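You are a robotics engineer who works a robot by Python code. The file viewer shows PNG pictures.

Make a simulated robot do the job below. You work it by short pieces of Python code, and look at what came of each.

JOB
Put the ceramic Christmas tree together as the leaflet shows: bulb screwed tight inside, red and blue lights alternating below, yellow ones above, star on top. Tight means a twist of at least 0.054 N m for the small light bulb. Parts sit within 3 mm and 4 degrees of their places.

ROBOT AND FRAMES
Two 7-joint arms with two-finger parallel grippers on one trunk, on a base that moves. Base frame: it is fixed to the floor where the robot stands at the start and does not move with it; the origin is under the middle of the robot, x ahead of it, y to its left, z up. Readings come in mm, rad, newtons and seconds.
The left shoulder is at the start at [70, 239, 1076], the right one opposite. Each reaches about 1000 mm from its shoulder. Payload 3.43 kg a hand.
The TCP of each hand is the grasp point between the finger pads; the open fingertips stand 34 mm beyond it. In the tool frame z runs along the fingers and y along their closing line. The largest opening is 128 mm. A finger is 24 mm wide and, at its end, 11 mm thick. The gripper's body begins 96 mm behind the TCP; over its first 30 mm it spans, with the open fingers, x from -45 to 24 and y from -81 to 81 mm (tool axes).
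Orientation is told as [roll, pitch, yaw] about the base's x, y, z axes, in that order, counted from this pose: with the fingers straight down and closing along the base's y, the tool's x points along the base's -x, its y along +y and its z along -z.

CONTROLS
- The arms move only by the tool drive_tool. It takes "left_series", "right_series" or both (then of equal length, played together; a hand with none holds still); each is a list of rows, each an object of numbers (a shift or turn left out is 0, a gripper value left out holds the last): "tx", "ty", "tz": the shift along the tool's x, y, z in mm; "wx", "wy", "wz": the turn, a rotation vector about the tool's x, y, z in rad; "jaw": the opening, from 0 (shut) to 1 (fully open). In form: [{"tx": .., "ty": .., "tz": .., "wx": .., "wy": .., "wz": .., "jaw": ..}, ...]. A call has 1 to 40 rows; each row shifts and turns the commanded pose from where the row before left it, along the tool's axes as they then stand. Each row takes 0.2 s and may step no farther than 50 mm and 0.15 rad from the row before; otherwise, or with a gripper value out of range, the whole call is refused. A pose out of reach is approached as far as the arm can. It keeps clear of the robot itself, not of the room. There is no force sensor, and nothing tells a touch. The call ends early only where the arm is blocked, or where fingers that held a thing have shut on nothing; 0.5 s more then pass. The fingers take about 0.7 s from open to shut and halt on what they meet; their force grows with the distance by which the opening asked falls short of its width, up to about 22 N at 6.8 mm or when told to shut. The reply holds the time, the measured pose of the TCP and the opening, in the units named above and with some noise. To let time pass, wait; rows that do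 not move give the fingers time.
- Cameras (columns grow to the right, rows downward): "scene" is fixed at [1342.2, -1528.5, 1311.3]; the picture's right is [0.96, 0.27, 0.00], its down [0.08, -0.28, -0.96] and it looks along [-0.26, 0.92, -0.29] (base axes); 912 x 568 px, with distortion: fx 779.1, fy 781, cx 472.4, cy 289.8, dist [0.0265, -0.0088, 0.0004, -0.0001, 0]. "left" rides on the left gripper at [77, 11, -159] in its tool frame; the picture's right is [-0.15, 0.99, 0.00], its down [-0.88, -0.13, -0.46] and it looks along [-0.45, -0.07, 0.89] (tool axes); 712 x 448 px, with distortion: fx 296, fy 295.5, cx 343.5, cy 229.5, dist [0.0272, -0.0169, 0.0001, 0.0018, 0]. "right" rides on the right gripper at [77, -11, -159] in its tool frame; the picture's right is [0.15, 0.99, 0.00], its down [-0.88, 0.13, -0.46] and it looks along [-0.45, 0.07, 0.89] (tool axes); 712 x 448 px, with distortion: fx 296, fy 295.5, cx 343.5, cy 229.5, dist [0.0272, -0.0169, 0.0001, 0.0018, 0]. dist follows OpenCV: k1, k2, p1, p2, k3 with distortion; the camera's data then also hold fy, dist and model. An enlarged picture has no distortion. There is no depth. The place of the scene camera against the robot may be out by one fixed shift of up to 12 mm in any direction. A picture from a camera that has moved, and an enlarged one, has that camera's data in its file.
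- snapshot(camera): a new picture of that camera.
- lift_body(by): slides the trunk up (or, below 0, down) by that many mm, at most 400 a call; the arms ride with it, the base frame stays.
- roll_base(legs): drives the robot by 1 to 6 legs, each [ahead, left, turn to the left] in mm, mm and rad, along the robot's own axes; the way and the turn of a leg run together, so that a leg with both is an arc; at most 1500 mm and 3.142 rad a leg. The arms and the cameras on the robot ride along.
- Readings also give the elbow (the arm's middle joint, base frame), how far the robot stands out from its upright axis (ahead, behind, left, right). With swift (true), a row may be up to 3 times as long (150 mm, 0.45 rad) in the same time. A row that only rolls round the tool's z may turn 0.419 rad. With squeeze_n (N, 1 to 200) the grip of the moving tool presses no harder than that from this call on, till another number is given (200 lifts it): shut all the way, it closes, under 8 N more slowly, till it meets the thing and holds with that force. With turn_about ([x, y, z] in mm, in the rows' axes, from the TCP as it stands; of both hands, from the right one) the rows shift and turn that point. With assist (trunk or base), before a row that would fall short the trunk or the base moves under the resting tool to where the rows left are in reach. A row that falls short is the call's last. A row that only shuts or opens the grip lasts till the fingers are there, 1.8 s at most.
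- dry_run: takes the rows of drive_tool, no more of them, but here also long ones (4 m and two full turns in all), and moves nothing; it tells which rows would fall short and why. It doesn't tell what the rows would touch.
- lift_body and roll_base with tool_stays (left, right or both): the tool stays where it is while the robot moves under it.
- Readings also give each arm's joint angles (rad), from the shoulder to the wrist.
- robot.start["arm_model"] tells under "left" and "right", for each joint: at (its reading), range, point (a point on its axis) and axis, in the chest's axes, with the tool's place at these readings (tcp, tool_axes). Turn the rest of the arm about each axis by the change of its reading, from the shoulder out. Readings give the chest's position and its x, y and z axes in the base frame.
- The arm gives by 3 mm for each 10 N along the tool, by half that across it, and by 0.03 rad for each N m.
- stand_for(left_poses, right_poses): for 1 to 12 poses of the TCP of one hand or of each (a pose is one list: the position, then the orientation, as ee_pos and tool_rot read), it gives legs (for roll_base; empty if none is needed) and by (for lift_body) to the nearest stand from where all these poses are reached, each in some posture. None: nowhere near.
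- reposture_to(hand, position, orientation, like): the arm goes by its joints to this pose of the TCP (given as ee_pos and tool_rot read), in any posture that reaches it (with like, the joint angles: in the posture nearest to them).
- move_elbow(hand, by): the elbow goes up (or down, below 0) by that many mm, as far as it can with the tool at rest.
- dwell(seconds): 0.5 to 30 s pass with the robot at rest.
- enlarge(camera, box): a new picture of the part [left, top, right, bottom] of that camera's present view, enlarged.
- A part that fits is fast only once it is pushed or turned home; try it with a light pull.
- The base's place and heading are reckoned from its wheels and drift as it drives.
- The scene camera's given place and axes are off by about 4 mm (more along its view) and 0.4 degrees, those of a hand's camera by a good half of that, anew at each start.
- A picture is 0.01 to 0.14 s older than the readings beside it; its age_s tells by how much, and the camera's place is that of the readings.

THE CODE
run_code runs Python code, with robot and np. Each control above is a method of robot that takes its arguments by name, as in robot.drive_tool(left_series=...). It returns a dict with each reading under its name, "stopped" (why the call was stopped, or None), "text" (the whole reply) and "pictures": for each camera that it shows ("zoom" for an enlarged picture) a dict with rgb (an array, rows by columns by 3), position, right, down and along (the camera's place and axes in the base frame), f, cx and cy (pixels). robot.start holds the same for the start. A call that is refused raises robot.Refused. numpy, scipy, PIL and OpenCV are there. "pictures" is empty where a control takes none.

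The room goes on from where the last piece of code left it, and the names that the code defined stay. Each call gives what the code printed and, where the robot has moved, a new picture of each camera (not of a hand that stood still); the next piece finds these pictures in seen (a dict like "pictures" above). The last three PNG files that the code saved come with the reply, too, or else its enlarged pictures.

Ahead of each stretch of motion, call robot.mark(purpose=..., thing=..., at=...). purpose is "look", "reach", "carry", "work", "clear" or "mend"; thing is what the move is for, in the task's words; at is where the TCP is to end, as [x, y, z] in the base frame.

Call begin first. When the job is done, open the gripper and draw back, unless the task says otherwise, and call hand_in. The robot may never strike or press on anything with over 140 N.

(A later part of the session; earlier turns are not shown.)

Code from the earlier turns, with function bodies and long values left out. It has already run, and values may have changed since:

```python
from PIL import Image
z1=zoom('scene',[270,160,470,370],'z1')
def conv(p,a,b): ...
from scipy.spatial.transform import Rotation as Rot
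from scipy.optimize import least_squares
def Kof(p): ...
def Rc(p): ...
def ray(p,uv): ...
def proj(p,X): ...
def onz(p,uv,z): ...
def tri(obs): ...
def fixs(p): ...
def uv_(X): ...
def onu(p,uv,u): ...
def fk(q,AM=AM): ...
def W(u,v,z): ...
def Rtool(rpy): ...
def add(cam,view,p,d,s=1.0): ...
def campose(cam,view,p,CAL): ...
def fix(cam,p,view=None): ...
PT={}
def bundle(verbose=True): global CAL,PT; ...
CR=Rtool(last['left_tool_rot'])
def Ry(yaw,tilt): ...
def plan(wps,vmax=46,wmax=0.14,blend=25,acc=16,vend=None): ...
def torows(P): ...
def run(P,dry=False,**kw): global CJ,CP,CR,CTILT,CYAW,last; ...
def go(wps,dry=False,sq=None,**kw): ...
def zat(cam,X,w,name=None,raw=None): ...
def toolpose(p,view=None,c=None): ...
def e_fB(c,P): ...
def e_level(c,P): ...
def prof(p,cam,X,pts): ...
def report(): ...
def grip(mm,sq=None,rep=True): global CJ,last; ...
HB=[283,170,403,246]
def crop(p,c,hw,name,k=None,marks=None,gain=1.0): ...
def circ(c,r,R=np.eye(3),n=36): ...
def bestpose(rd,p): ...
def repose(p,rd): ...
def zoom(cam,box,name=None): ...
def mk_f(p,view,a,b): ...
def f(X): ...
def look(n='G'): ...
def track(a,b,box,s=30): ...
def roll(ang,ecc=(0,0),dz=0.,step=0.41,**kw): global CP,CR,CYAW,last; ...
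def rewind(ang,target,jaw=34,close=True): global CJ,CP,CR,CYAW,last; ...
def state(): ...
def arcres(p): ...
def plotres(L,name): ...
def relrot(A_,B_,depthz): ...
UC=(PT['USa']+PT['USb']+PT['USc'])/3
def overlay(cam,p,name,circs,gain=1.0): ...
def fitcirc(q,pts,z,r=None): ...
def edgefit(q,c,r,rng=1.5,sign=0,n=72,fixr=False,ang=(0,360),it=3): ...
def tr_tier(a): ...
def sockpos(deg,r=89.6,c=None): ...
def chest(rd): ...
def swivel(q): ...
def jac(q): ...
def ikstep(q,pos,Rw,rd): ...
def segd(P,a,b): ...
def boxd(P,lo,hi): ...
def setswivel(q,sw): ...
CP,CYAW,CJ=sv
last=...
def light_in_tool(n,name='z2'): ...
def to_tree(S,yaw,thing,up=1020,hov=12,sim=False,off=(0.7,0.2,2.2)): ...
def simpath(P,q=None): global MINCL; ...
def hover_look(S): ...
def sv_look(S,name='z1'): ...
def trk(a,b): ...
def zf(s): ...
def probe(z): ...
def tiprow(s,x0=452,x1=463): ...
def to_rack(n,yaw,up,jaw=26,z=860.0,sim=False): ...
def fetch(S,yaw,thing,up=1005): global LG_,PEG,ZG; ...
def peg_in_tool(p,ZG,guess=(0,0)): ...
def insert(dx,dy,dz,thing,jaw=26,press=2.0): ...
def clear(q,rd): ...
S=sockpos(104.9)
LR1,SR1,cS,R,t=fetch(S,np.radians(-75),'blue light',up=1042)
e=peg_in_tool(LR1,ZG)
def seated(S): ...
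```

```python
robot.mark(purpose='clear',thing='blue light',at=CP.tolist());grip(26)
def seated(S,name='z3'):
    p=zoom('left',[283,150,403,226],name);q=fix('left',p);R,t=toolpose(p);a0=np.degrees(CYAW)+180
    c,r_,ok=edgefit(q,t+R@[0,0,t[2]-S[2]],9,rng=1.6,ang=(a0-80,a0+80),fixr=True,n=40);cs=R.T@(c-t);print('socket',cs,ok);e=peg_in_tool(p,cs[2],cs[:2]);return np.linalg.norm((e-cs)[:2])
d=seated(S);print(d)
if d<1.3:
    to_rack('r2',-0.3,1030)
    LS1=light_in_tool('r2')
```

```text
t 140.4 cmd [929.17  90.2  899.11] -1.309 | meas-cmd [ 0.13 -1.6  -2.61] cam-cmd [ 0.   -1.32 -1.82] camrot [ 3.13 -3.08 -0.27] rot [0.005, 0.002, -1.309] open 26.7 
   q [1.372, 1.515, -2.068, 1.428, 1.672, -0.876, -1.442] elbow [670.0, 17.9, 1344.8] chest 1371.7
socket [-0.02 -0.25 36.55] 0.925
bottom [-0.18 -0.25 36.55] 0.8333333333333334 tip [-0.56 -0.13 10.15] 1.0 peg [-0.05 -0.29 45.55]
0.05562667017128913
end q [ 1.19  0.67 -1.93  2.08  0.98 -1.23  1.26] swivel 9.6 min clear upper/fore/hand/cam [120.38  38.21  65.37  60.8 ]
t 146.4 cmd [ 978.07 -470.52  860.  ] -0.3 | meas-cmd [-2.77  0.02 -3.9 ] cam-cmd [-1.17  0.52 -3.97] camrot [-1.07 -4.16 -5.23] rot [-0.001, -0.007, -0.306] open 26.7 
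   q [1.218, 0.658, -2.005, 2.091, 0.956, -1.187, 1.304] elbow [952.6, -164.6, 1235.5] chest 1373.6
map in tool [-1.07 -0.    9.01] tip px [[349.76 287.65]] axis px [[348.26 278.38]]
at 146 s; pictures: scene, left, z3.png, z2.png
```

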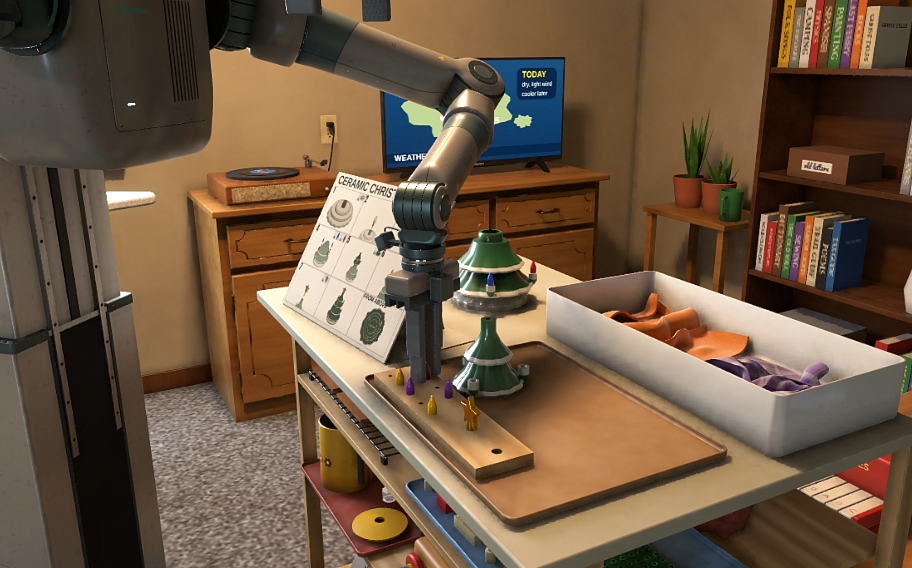

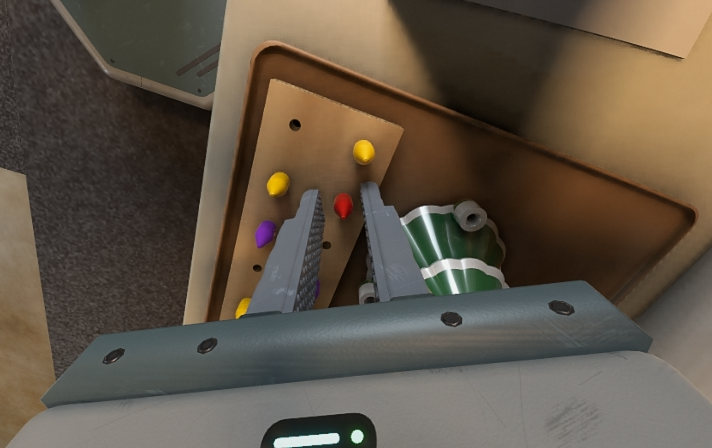

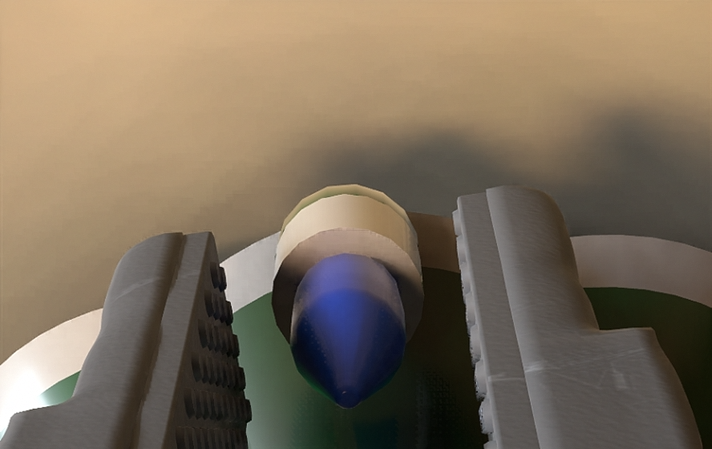

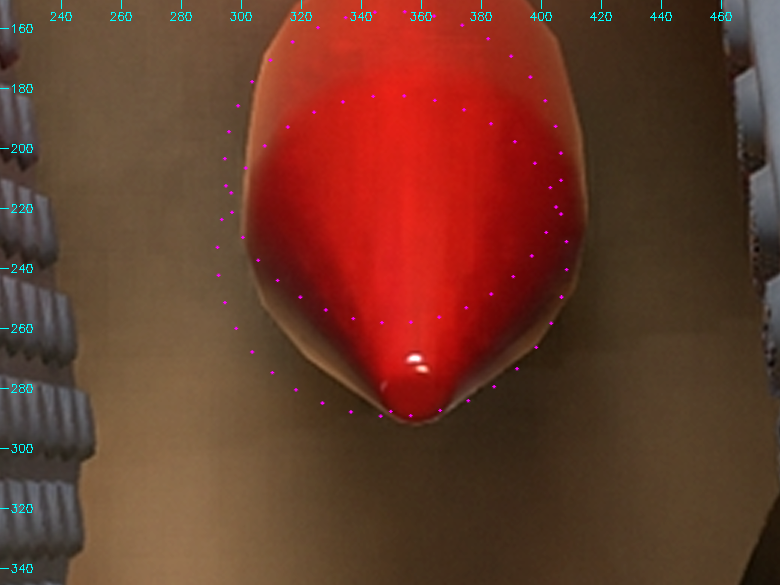

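```python
S=sockpos(194.9)
to_tree(S,np.radians(15),'red light',up=1038,sim=True);assert MINCL>25
go([(CP+CR@[0,1.0,-1.2],None,None)])
LR1,SR1,cS,R,t=fetch(S,np.radians(15),'red light',up=1038)
e=peg_in_tool(LR1,ZG);print('shift',R.T@(cS-t)-e)
```

```text
end q [ 1.49  1.7  -2.13  1.91  1.34 -0.97  0.53] swivel 27.3 min clear upper/fore/hand/cam [136.98  49.75  65.48  54.89]
t 146.7 cmd [ 978.36 -469.56  861.2 ] -0.3 | meas-cmd [-3.16 -0.74 -5.1 ] cam-cmd [-1.58 -0.22 -5.08] camrot [-0.94 -4.1  -5.3 ] rot [-0.001, -0.007, -0.306] open 26.7 
   q [1.218, 0.66, -2.005, 2.093, 0.956, -1.187, 1.304] elbow [952.6, -164.6, 1235.5] chest 1373.6
t 147.3 cmd [ 978.36 -469.56  861.2 ] -0.3 | meas-cmd [-1.26  1.06 -3.8 ] cam-cmd [-0.43  1.37 -2.15] camrot [-0.37 -1.89 -5.31] rot [-0.001, -0.005, -0.306] open 11.4 
   q [1.222, 0.661, -2.005, 2.093, 0.96, -1.187, 1.3] elbow [952.6, -161.7, 1232.7] chest 1373.6
end q [ 1.5   1.7  -2.13  1.91  1.34 -0.97  0.53] swivel 27.3 min clear upper/fore/hand/cam [138.04  50.35  64.93  54.94]
t 153.7 cmd [868.01 -20.24 922.66] 0.262 | meas-cmd [-0.81 -0.36 -1.86] cam-cmd [-0.58  1.2  -0.06] camrot [ 1.39  4.   -4.77] rot [0.005, 0.001, 0.258] open 11.4 
   q [1.461, 1.696, -2.11, 1.915, 1.332, -0.962, 0.538] elbow [595.0, 22.4, 1353.4] chest 1371.9
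outer [866.97 -20.64 859.8 ] 0.95 in tool [ 0.25 -0.57 61.1 ] | chamfer [866.93 -20.63 859.8 ] 5.16 1.0 in tool [ 0.28 -0.55 61.1 ]
shoulder in tool z 37.1613065470292
bottom [-0.97 -0.01 37.16] 0.9666666666666667 tip [-0.47 -1.11 10.76] 0.7 peg [-1.14  0.36 46.16]
shift [ 1.42 -0.91 14.94]
at 154 s; pictures: scene, left, z2.png, z1.png, z3.png
```

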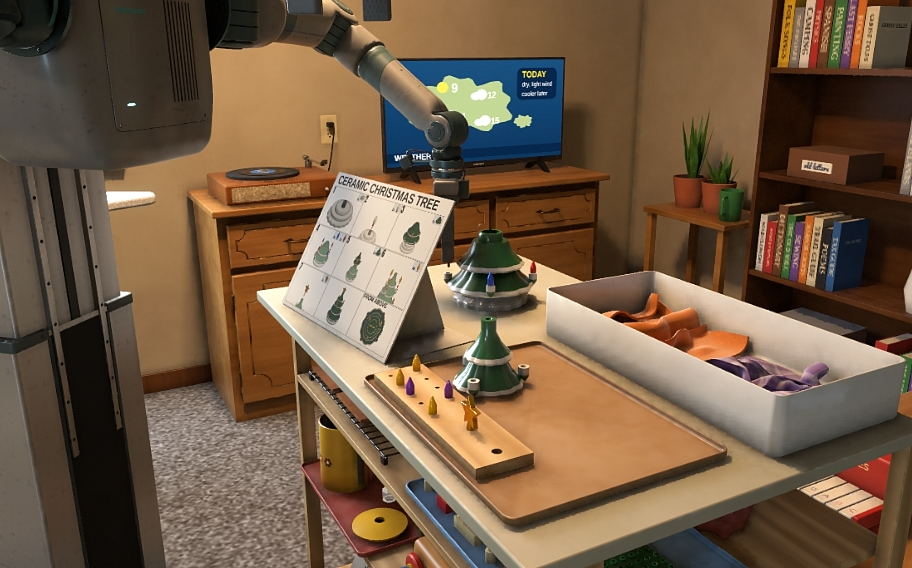

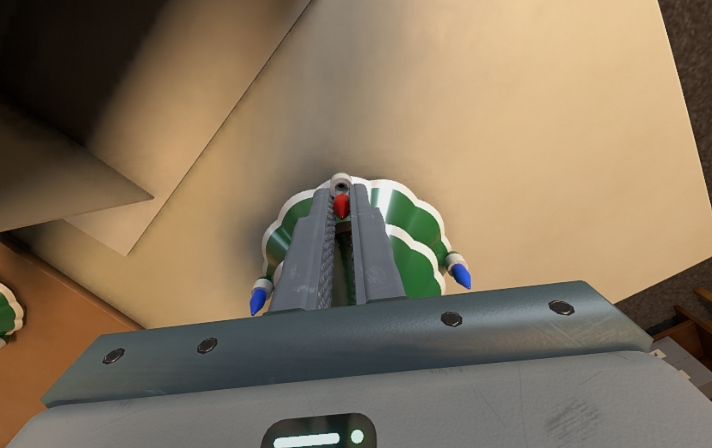

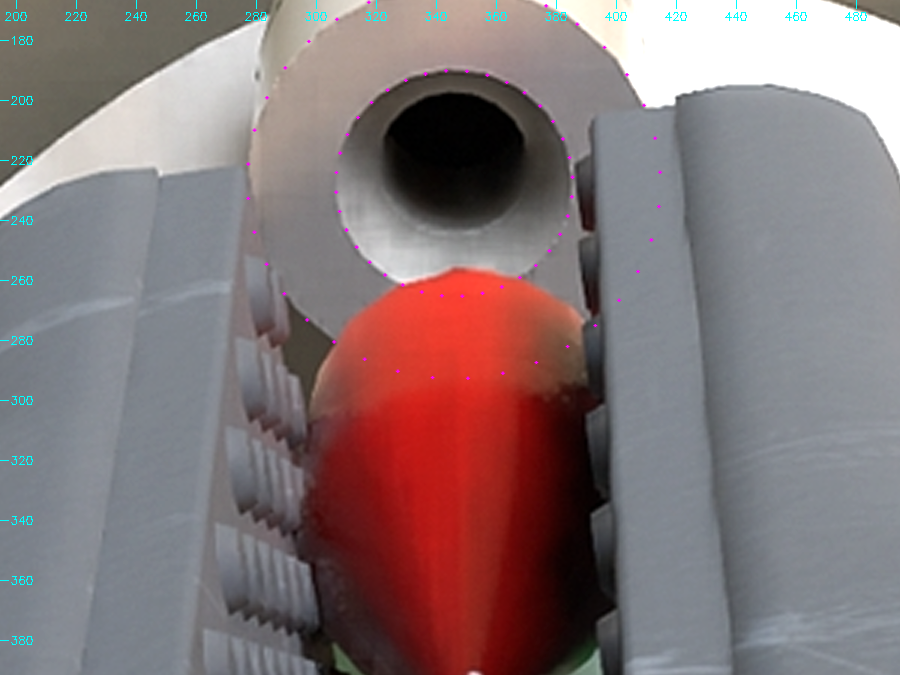

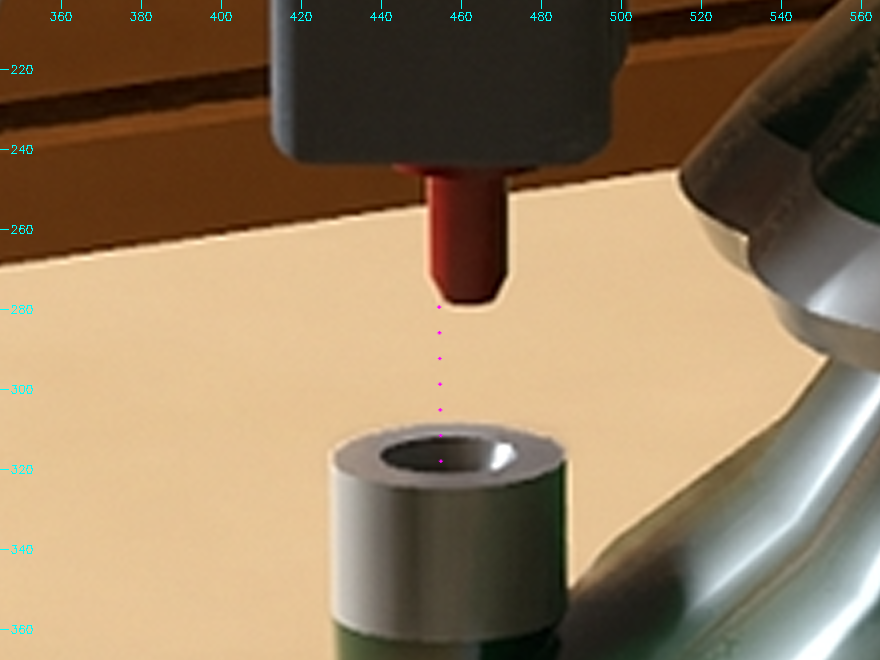

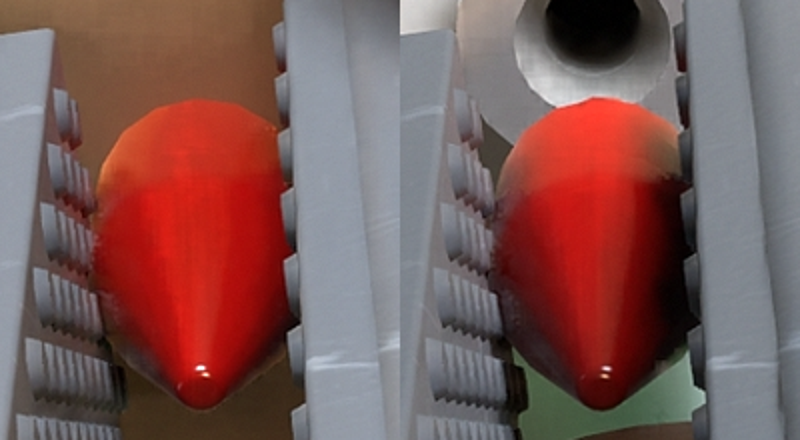

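```python
def insert(dx,dy,dz,thing,jaw=26,press=1.8):
    P1=CP+CR@[dx,dy,0];robot.mark(purpose='carry',thing=thing,at=(P1-[0,0,dz]).tolist())
    P=plan([(P1+[0,0,-5],None,None),(P1-[0,0,dz+press],None,None)],vmax=5,acc=3,blend=2);run(P)
    a=zoom('left',HB);R,t=toolpose(a);gap=t[2]-ZG-S[2];print('shoulder above socket',round(gap,2))
    if gap<3.2:
        robot.mark(purpose='clear',thing=thing,at=CP.tolist());grip(jaw)
    sv_look(S);print('off',seated(S,'z2'));return gap
insert(1.6,-0.55,23.7,'red light')
```

```text
t 155.5 cmd [866.61 -21.18 897.16] 0.262 | meas-cmd [-1.31 -1.12  1.64] cam-cmd [-1.25  0.32  1.88] camrot [-0.52 -1.92 -3.64] rot [-0.001, -0.001, 0.256] open 11.4 
   q [1.421, 1.653, -2.149, 1.878, 1.319, -0.874, 0.557] elbow [609.0, 22.1, 1351.6] chest 1372.7
shoulder above socket 1.55
t 156.4 cmd [866.61 -21.18 897.16] 0.262 | meas-cmd [ 0.19 -1.12 -2.46] cam-cmd [-0.77  1.61 -1.92] camrot [ 0.21 -0.45 -5.32] rot [-0.001, -0.001, 0.256] open 26.8 
   q [1.415, 1.649, -2.154, 1.874, 1.318, -0.866, 0.56] elbow [610.8, 22.4, 1352.4] chest 1372.7
socket [-0.93  0.85 34.68] 0.975
bottom [-0.91  0.43 34.68] 1.0 tip [-1.44  0.62  8.28] 1.0 peg [-0.73  0.36 43.68]
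off 0.5284331609749727
at 156 s; pictures: scene, left, z1.png, z2.png
```

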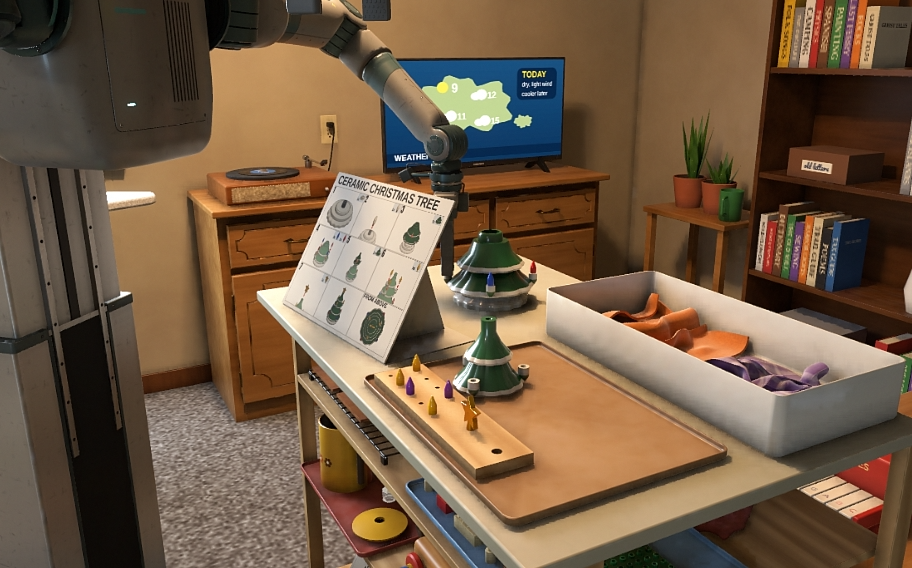

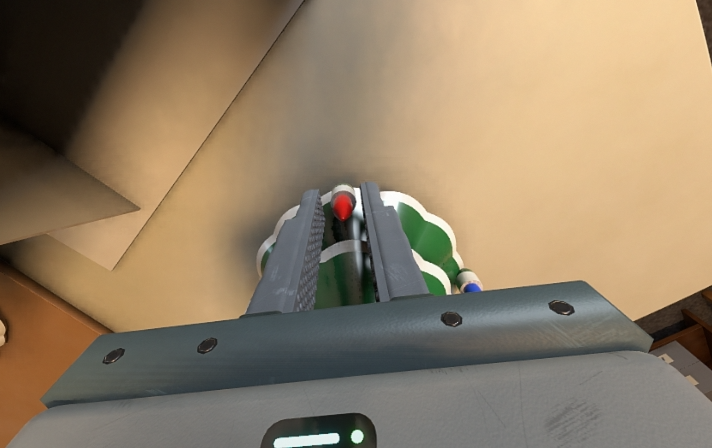

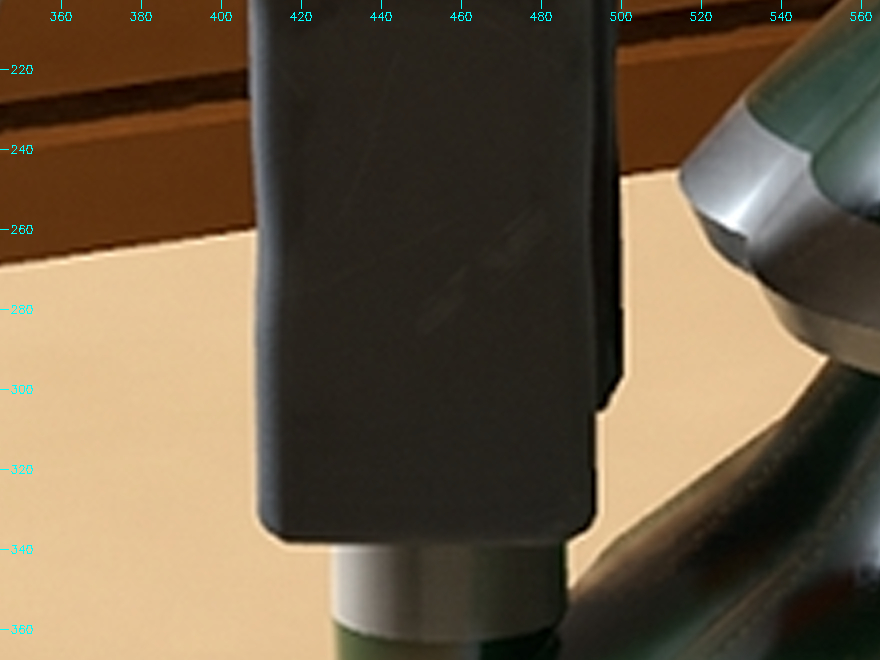

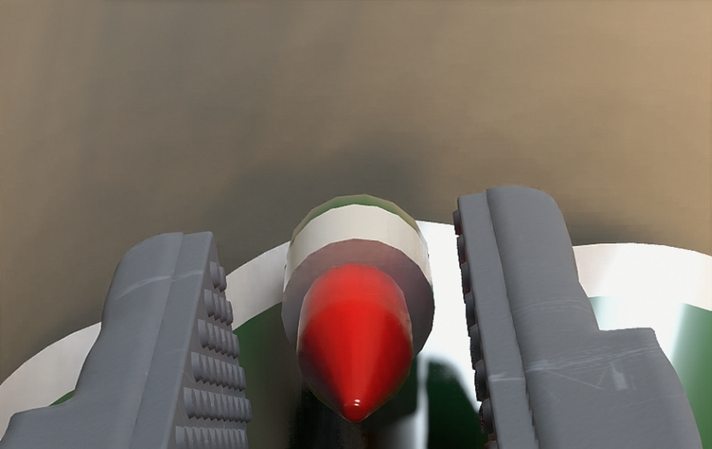

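```python
X=np.r_[UC[:2],0]+[1.5,0.3,0];p=CP.copy()
P=plan([([p[0],p[1],1025],None,26),([1075,-125,1030],0.2,34),([1105,-290,1030],0.1,44),(X+[0,0,1005],0.0,44),(X+[0,0,931.3],0.0,44)],blend=40,acc=10);simpath(P);assert MINCL>25
robot.mark(purpose='reach',thing='upper tier of the tree',at=(X+[0,0,930]).tolist());run(P)
LU1=zoom('left',HB,'z2');q=fix('left',LU1);R,t=toolpose(LU1)
c,r_,ok=edgefit(q,[*UC[:2],913.5],5.15,rng=2);print(c,r_,ok,R.T@(c-t))
c,r_,ok=edgefit(q,c,12,rng=1.2);print(c,r_,ok,R.T@(c-t))
SU1=zat('scene',[1010,-200,880],200,'z1')
```

```text
end q [ 1.38  0.73 -1.9   1.96  1.25 -1.21  1.3 ] swivel 12.3 min clear upper/fore/hand/cam [183.48 103.43  85.01  53.35]
t 161.1 cmd [1066.94 -430.66  931.3 ] 0.0 | meas-cmd [-1.34 -0.94 -0.9 ] cam-cmd [-0.6   0.21 -1.9 ] camrot [-2.85 -2.14  0.02] rot [-0.003, -0.002, 0.002] open 43.3 
   q [1.346, 0.745, -1.864, 1.979, 1.22, -1.234, 1.309] elbow [948.9, -133.5, 1283.2] chest 1371.8
[1066.35 -429.79  913.5 ] 5.2177616438090855 1.0 [-0.53  1.57 16.3 ]
[1066.33 -429.8   913.5 ] 12.072405973562967 0.9583333333333334 [-0.52  1.56 16.3 ]
at 161 s; pictures: scene, left, z2.png, z1.png
```

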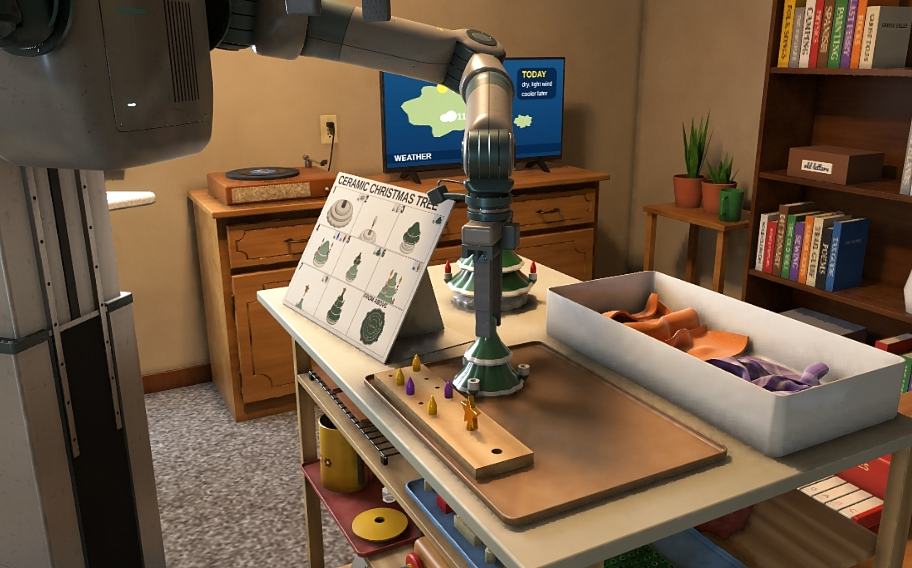

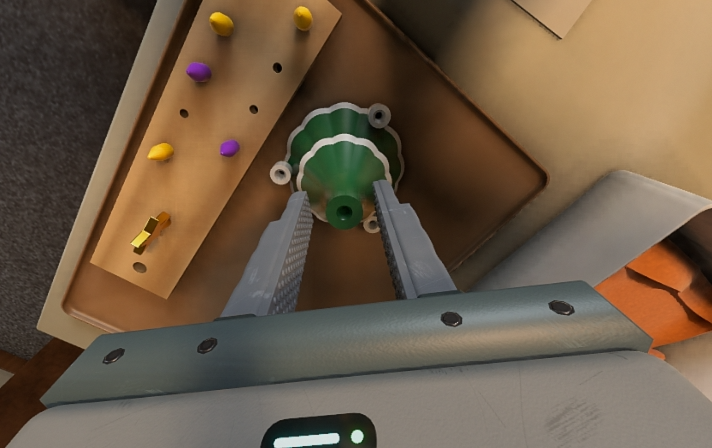

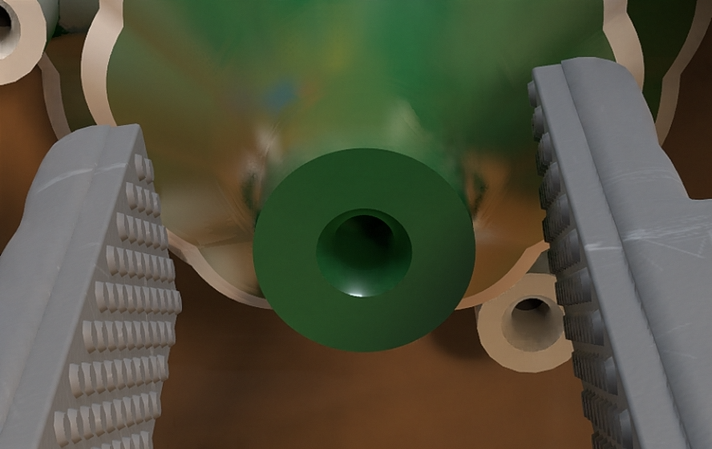

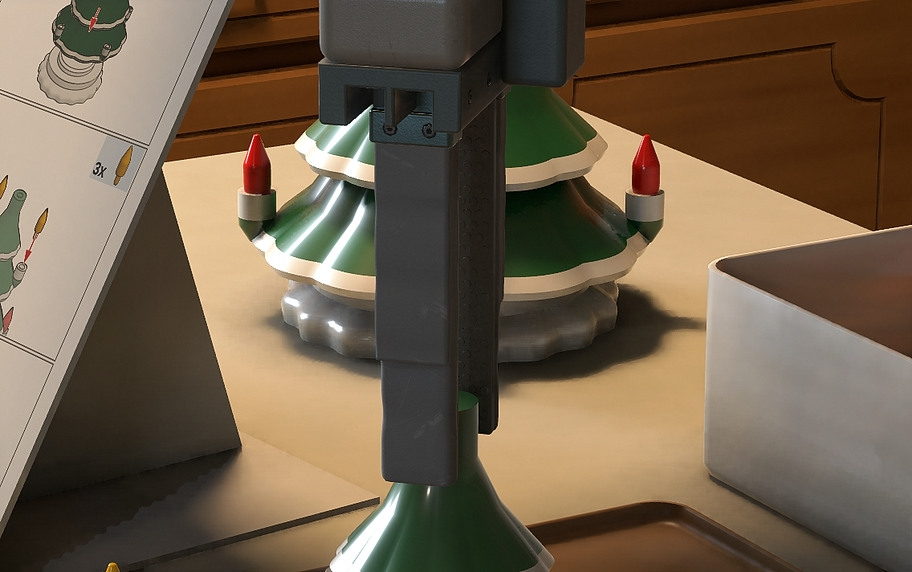

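```python
def nudge_grip(d):
    run(np.array([[*(CP+CR@d),CYAW,CJ],[*(CP+CR@d),CYAW,0]]),squeeze_n=200)
nudge_grip(np.array([-0.3,1.5,0.5]))
if last['left_opening']>26: grip(0)
assert 20<last['left_opening']<25.5
LU2=zoom('left',[243,90,443,250]);q=fix('left',LU2);R,t=toolpose(LU2)
c,r_,ok=edgefit(q,t+R@[0,0,t[2]-913.5],12,rng=2);print('neck',R.T@(c-t),r_,ok)
US_=[edgefit(q,PT[n]+np.r_[(c-UC)[:2],0],9,rng=2.2,fixr=True) for n in ['USa','USc']];print(US_)
ang=np.degrees(np.arctan2(*(US_[1][0]-US_[0][0])[[1,0]]));print('USb direction',ang-90)
ZU=t[2]-805.0;UT=[R.T@(u[0]-t) for u in US_]
YU=CYAW+np.radians(-15-(ang-90));assert abs(YU+0.635)<0.06
T=np.array([953.3+0.8,2.8+0.3,948+9+ZU+2.2])
P=plan([([CP[0],CP[1],1000],None,None),([1120,-300,1100],YU*0.4,None),([1075,-115,1125],YU*0.8,None),(T+[0,0,40],YU,None),(T,YU,None)],blend=45,vmax=42,acc=8);simpath(P);assert MINCL>25
robot.mark(purpose='carry',thing='upper tier of the tree',at=(T-[0,0,29]).tolist());run(P)
LU3=zoom('left',[243,90,443,250],'z2');SU2=zat('scene',[954,3,975],170,'z1');Image.fromarray(LU2['rgb']).save('z3.png')
```

```text
t 162.1 cmd [1067.24 -429.16  930.8 ] 0.0 | meas-cmd [-0.44 -2.14  4.8 ] cam-cmd [ 0.37 -1.6   4.72] camrot [-2.6  -1.1  -5.75] rot [-0.003, -0.001, -0.004] open 21.8 
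   q [1.351, 0.749, -1.861, 1.981, 1.229, -1.237, 1.297] elbow [950.4, -131.8, 1288.1] chest 1373.0
neck [-0.68 -0.17 21.73] 12.066883949461545 0.8888888888888888
[(array([1058.31, -487.06,  833.16]), np.float64(9.000328351315854), 0.9861111111111112), (array([1023.44, -396.18,  833.17]), np.float64(9.000336706986149), 0.9444444444444444)]
USb direction 20.993318444850104
end q [ 1.69  1.65 -1.8   1.82  1.53 -1.47 -0.47] swivel 4.0 min clear upper/fore/hand/cam [181.32 105.91  84.18  80.3 ]
t 166.7 cmd [ 954.1     3.1  1089.43] -0.628 | meas-cmd [ 1.   -0.3  -2.43] cam-cmd [ 1.18 -0.12 -2.33] camrot [ 2.31  1.4  -0.55] rot [0.001, 0.001, -0.628] open 20.6 
   q [1.618, 1.662, -1.742, 1.834, 1.531, -1.452, -0.464] elbow [617.2, 24.0, 1360.8] chest 1371.2
at 167 s; pictures: scene, left, z2.png, z1.png, z3.png
```

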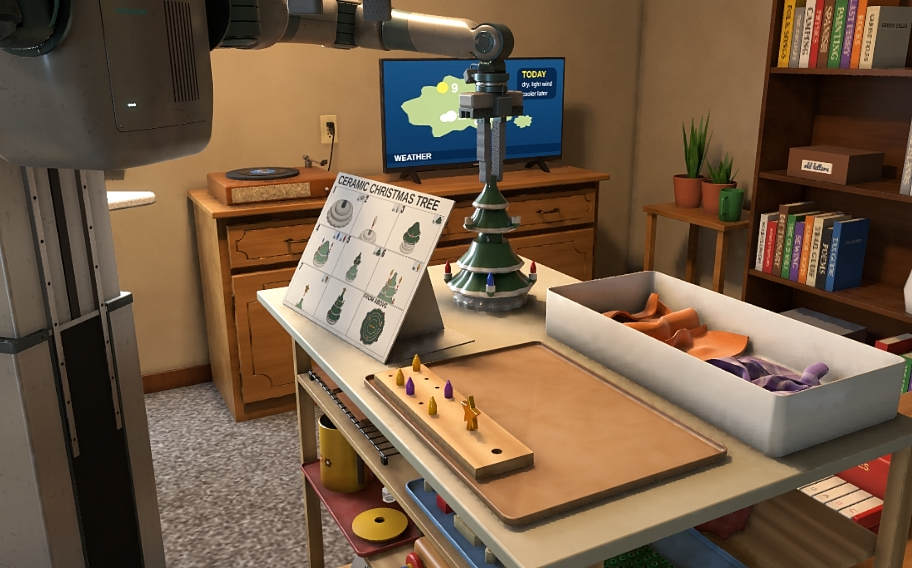

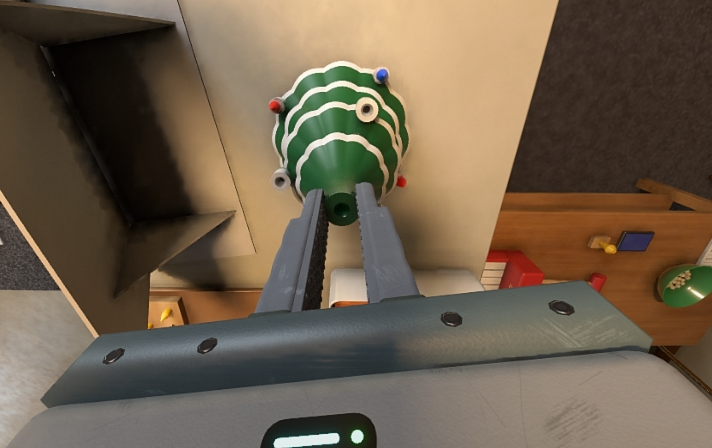

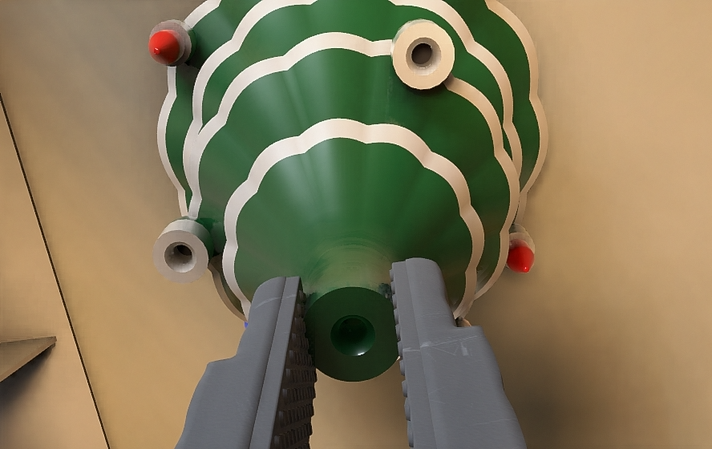

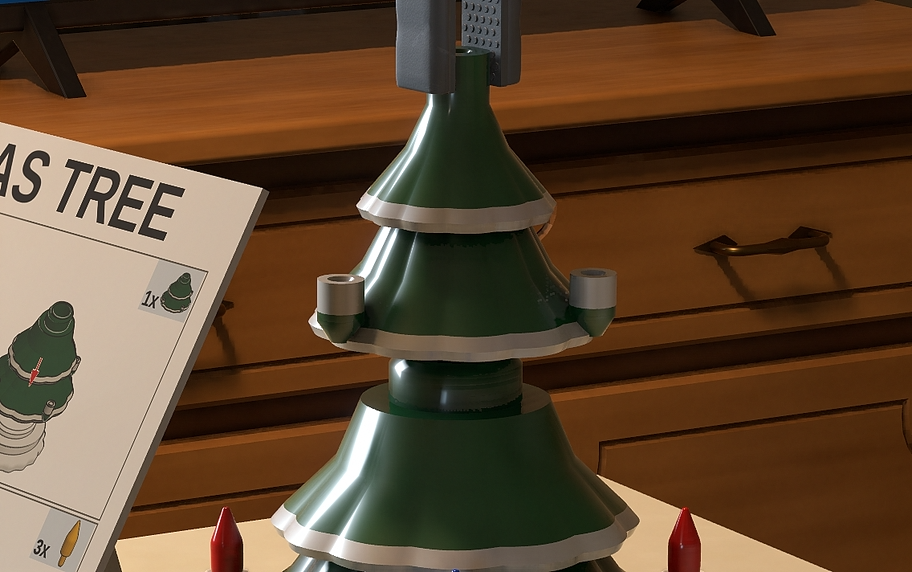

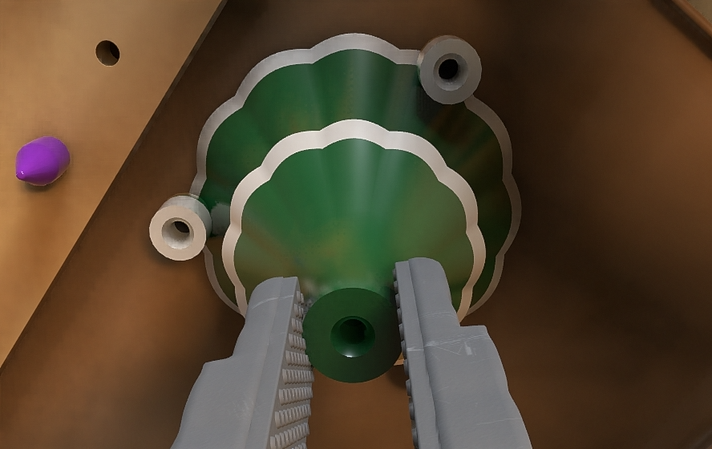

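```python
q=fix('left',LU3);qs=fix('scene',SU2);R,t=toolpose(LU3)
zs_=t[2]-102
s1,_,o1=edgefit(q,onz(q,(422,57),zs_),9,rng=1.5);s2,_,o2=edgefit(q,onz(q,(179,256),zs_),9,rng=1.5);s3,r3,o3=edgefit(q,onz(q,(351,335),t[2]-21.7),5.2,rng=1.2)
print(s1,s2,s3,o1,o2,o3)
obsL=[proj(q,x)[0] for x in (s1,s2,s3)]
def tierpts(x):
    Rr=Rot.from_rotvec([x[3],x[4],0]).as_matrix()@Rot.from_rotvec([0,0,x[5]]).as_matrix()
    M=np.array([[56*np.cos(np.radians(a)),56*np.sin(np.radians(a)),28.2] for a in (105,225,345)]+[[0,0,108.5]])
    return M@Rr.T+x[:3]
def f(x):
    P=tierpts(x);return np.r_[(proj(q,P[[0,1,3]])-obsL).ravel()/0.5,(proj(qs,P[[1,2]])-[[340,278],[593.5,273]]-x[6:8]).ravel()/0.6,(proj(qs,P[3]-(P[3]-x[:3])*0.16)[0,0]-458.3-x[6])/0.7,x[6:8]/2]
s=least_squares(f,[954,3,957,0,0,0,0,0]);print(s.x[:3],np.degrees(s.x[3:6]),s.x[6:],s.fun);XU=s.x
# lower tier's axis in the same picture
LU4=zoom('left',[253,50,433,200],'z2');q4=fix('left',LU4)
overlay('left',LU4,'z2',[(np.array([*c,859.8]),9) for c in [(929.45,88.7),(866.95,-20.6),(1039.9,27.0)]]+[(np.array([*c,886.2]),0) for c in [(929.45,88.7),(866.95,-20.6),(1039.9,27.0)]])
crop(SU2,(460,290),220,'z1',marks=proj(qs,np.r_[tierpts(XU),circ([953.3,2.8,929.4],37.3),circ(XU[:3],26,n=12)]))
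```

```text
[931.52  54.4  984.67] [921.03 -42.31 984.67] [ 955.4     2.55 1064.97] 0.8611111111111112 0.9444444444444444 1.0
[953.62   3.39 957.03] [0.36 0.83 8.87] [ 1.04 -0.54] [ 0.05 -0.06  0.23  0.16 -0.28 -0.12 -0.31 -0.31  0.13  0.23  0.4   0.52 -0.27]
at 167 s; pictures: z2.png, z1.png
```

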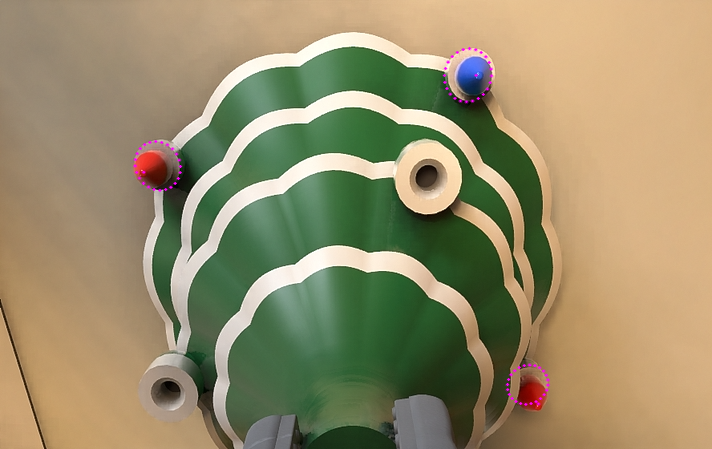

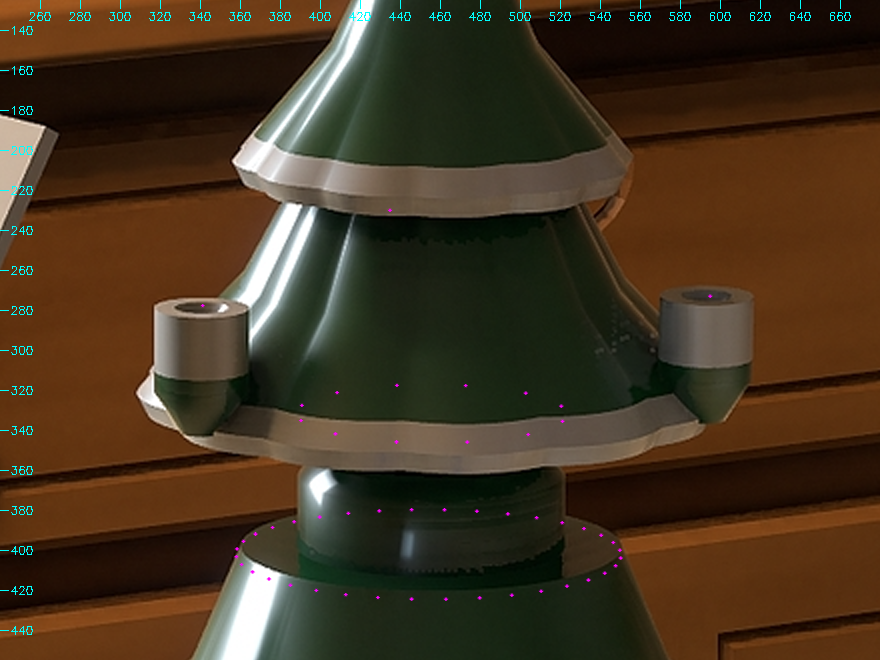

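```python
P1=CP+[-0.3,-0.8,0];Y1=CYAW-np.radians(8.9)
rows=[[*(CP+(P1-CP)*k/3-[0,0,dz]),CYAW+(Y1-CYAW)*k/3,0] for k,dz in [(1,1.5),(2,4),(3,7)]]+[[*(P1-[0,0,dz]),Y1,0] for dz in [10.5,14,18,22,25.5,28.5]]
run(np.array(rows))
LU5=zoom('left',[243,90,443,250],'z2');SU3=zat('scene',[954,3,975],170,'z1')
print(track(SU2,SU3,(385,110,540,200),90)*[0.392,0.40,1],track(SU2,SU3,(390,40,460,100),90)*[0.392,0.40,1],track(SU2,SU3,(265,490,645,560),10)*[0.392,0.40,1])
```

```text
t 168.8 cmd [ 953.8     2.3  1060.93] -0.784 | meas-cmd [-1.3  -0.3   1.57] cam-cmd [ 0.02 -0.39  2.81] camrot [-0.09 -7.03 -2.84] rot [0.005, -0.003, -0.787] open 20.6 
   q [1.567, 1.655, -1.766, 1.826, 1.517, -1.37, -0.621] elbow [618.1, 22.1, 1361.6] chest 1371.3
[-1.18 25.92  0.82] [ -7.11 -16.     0.73] [-0.    0.01  1.  ]
at 169 s; pictures: scene, left, z2.png, z1.png
```

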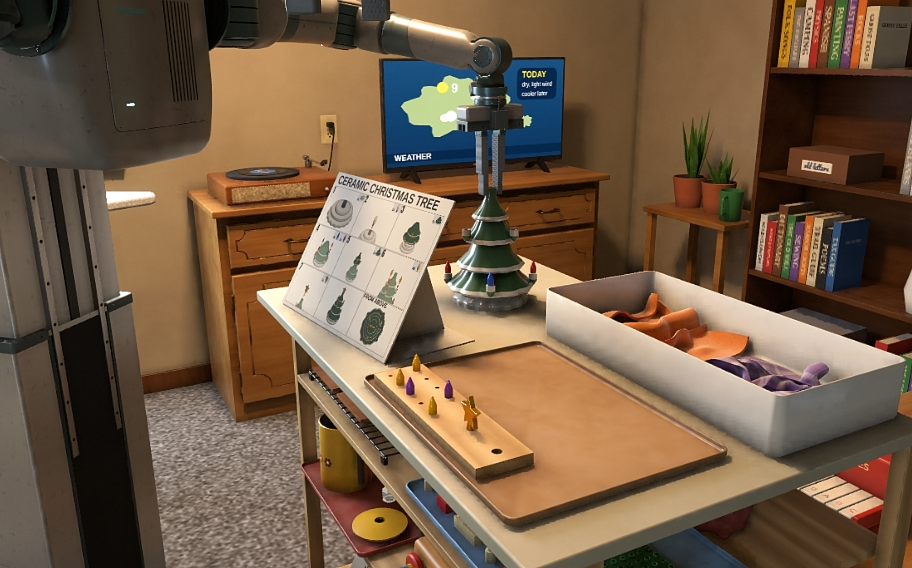

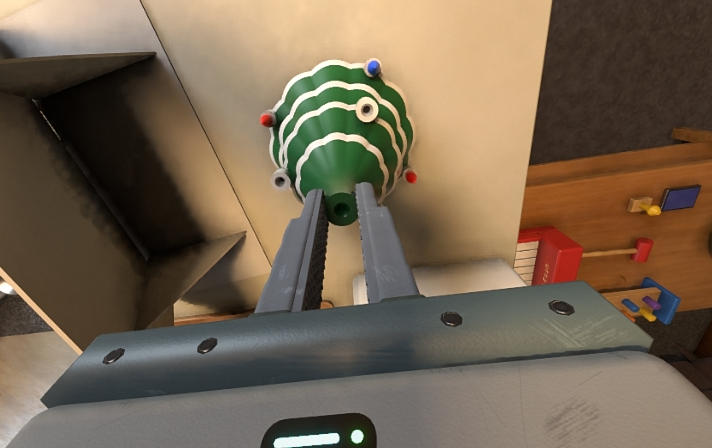

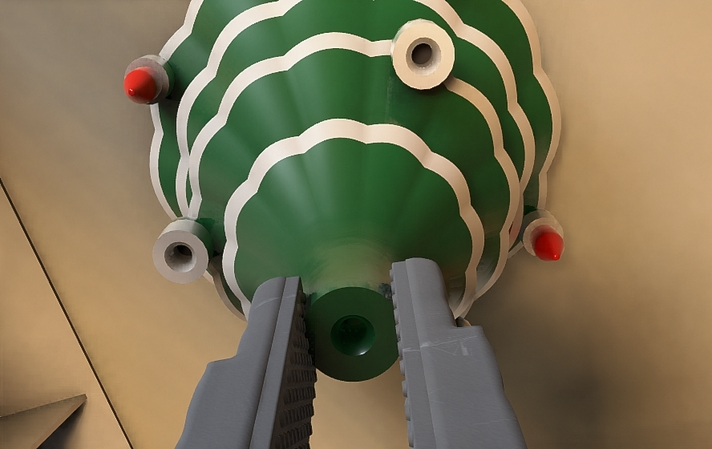

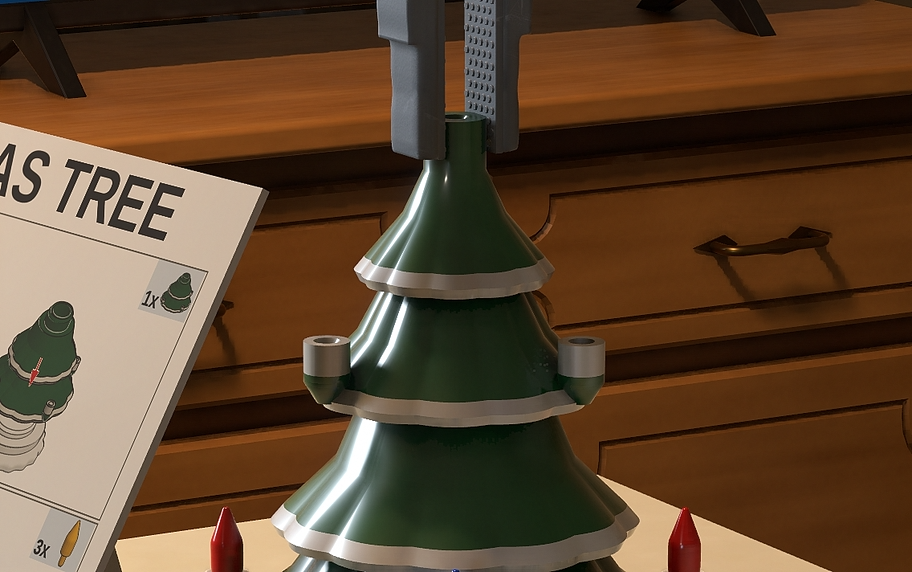

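```python
robot.mark(purpose='clear',thing='upper tier of the tree',at=(CP+[0,0,2.5]).tolist())
run(np.array([[*(CP+[0,0,2.5]),CYAW,0],[*(CP+[0,0,2.5]),CYAW,40]]))
LU6=zoom('left',[243,90,443,250],'z2');SU4=zat('scene',[954,3,975],170,'z1')
q=fix('left',LU6);qs=fix('scene',SU4);R,t=toolpose(LU6)
ZS2=959.6
s1,r1_,o1=edgefit(q,onz(q,(422,57),ZS2),9,rng=2);s2,r2_,o2=edgefit(q,onz(q,(179,256),ZS2),9,rng=2);s3,r3,o3=edgefit(q,onz(q,(351,335),1039.9),12,rng=2)
print(s1,r1_,s2,r2_,s3,r3,o1,o2,o3);print([np.degrees(np.arctan2(*(x-s3)[[1,0]])) for x in (s1,s2)],np.degrees(np.arctan2(*(s1-s2)[[1,0]]))-90)
print(proj(qs,[s2,s3]),track(SU3,SU4,(300,180,610,400),10))
```

```text
t 169.6 cmd [ 953.8     2.3  1063.43] -0.784 | meas-cmd [ 0.5  -0.4  -2.33] cam-cmd [ 0.53 -1.48 -2.51] camrot [-1.27 -2.94 -5.11] rot [0.003, -0.003, -0.787] open 39.6 
   q [1.566, 1.655, -1.766, 1.827, 1.517, -1.368, -0.621] elbow [618.1, 22.1, 1361.6] chest 1372.3
[938.94  56.55 959.6 ] 9.100261820264025 [913.29 -37.71 959.6 ] 9.03368439757506 [ 953.94    1.67 1039.9 ] 12.159105248491167 0.8333333333333334 0.9166666666666666 0.9722222222222222
[np.float64(105.28176088461449), np.float64(-135.90823752807307)] -15.221125734858504
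[[324.68 340.84]
 [456.13 118.3 ]] [0.13 0.06 1.  ]
at 170 s; pictures: scene, left, z2.png, z1.png
```

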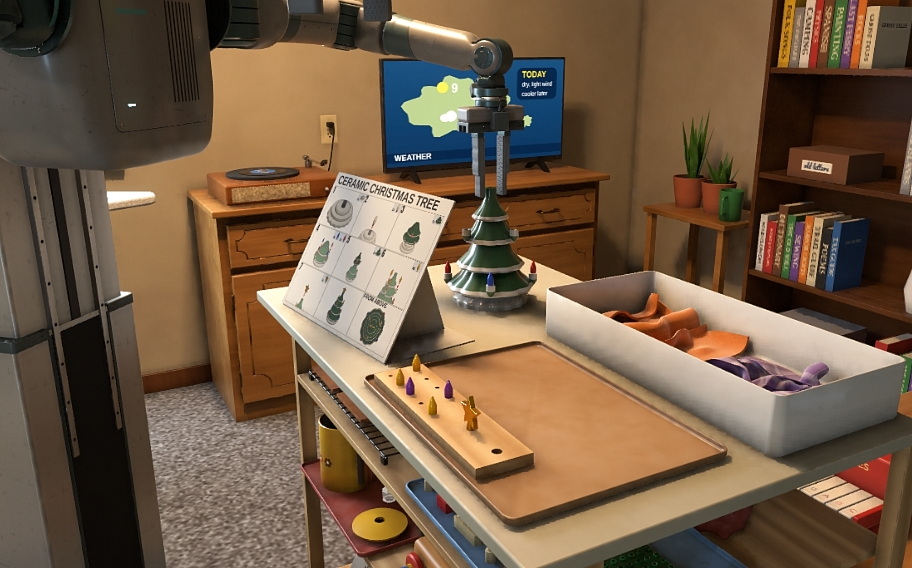

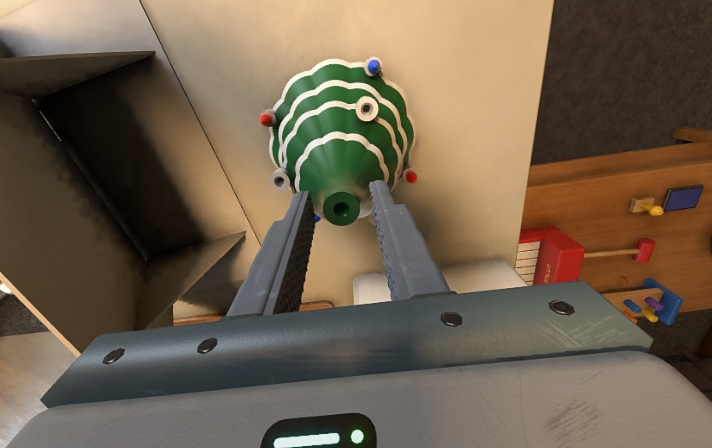

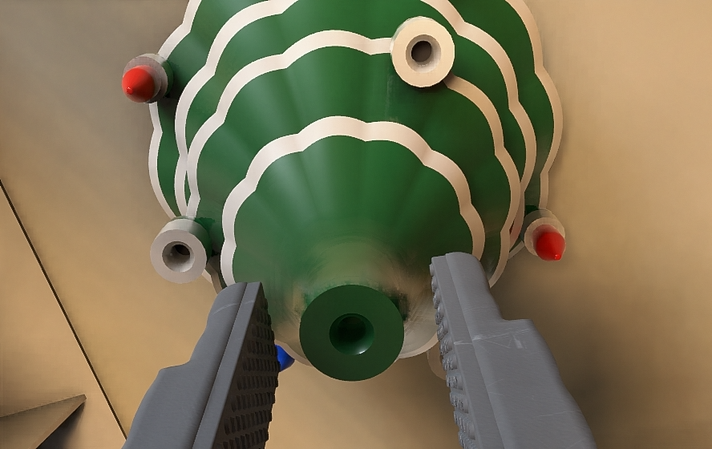

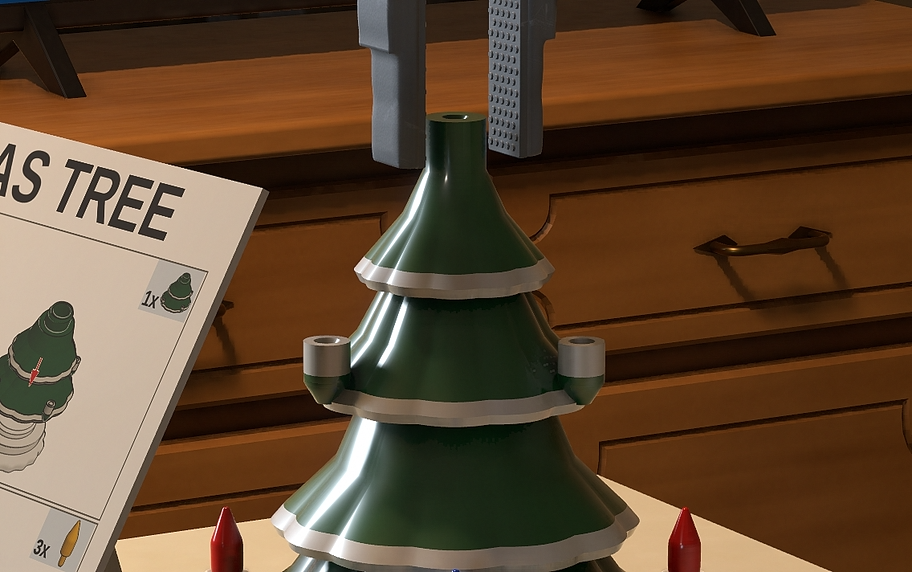

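```python
TC2=np.array([953.5,2.0,959.6])
def to_rack(n,yaw,up,jaw=26,z=860.6,sim=False,off=(2.0,0.5,0),X=None,thing=None):
    X=(PT[n] if X is None else X)+np.array(off);p=CP.copy()
    wp=[([p[0],p[1],up],None,None),([1075,-125,max(up-5,1000)],CYAW*0.7+yaw*0.3,(CJ+jaw)/2)]
    wp+=[([1115,-290,1040],CYAW*0.35+yaw*0.65,jaw),([max(X[0]+12,1000),X[1]-5,980],yaw,jaw),([X[0],X[1],max(920,z+55)],yaw,jaw),([X[0],X[1],z],yaw,jaw)]
    P=plan(wp,blend=40,acc=10);simpath(P)
    if not sim:
        assert MINCL>20
        robot.mark(purpose='reach',thing=thing or 'yellow light',at=[float(X[0]),float(X[1]),z]);run(P)
    return P
for n,yw in [('y3',-0.55),('y1',-0.6),('y2',-0.6)]: to_rack(n,yw,1110,sim=True)
```

```text
end q [ 1.13  0.76 -1.9   2.16  0.92 -1.26  1.  ] swivel 9.1 min clear upper/fore/hand/cam [116.45  30.99  39.58  46.25]
end q [ 1.13  0.61 -1.91  2.14  0.93 -1.31  1.07] swivel 5.0 min clear upper/fore/hand/cam [95.86 39.42 89.54 75.13]
end q [ 1.19  0.4  -1.86  1.86  1.09 -1.28  0.98] swivel 2.7 min clear upper/fore/hand/cam [ 85.93  71.64 101.45  92.81]
at 170 s; pictures: none, as the robot has not moved
```

```python
to_rack('y3',-0.55,1110)
LS1=light_in_tool('y3');ZG=toolpose(LS1)[1][2]-820.3;e=peg_in_tool(LS1,ZG)
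SL_=zoom('scene',[270,160,470,370]);print('leaflet',track(z1,SL_,(330,60,480,200),8))
```

```text
end q [ 1.13  0.76 -1.9   2.16  0.92 -1.26  1.  ] swivel 9.1 min clear upper/fore/hand/cam [116.45  30.99  39.58  46.25]
t 175.1 cmd [ 952.25 -443.95  860.6 ] -0.55 | meas-cmd [-0.35  1.35 -2.4 ] cam-cmd [-0.53  0.5  -1.95] camrot [ 4.75 -3.12 -1.39] rot [0.004, -0.001, -0.549] open 25.7 
   q [1.178, 0.744, -1.986, 2.166, 0.902, -1.22, 1.049] elbow [924.7, -132.8, 1225.5] chest 1372.0
map in tool [ 0.52 -2.29 11.23] tip px [[326.22 268.16]] axis px [[348.37 269.51]]
bottom [ 1.73 -0.19 37.66] 1.0 tip [ 0.24 -1.91 11.25] 0.8 peg [ 2.24  0.4  46.66]
leaflet [0.03 0.02 1.  ]
at 175 s; pictures: scene, left, z2.png
```

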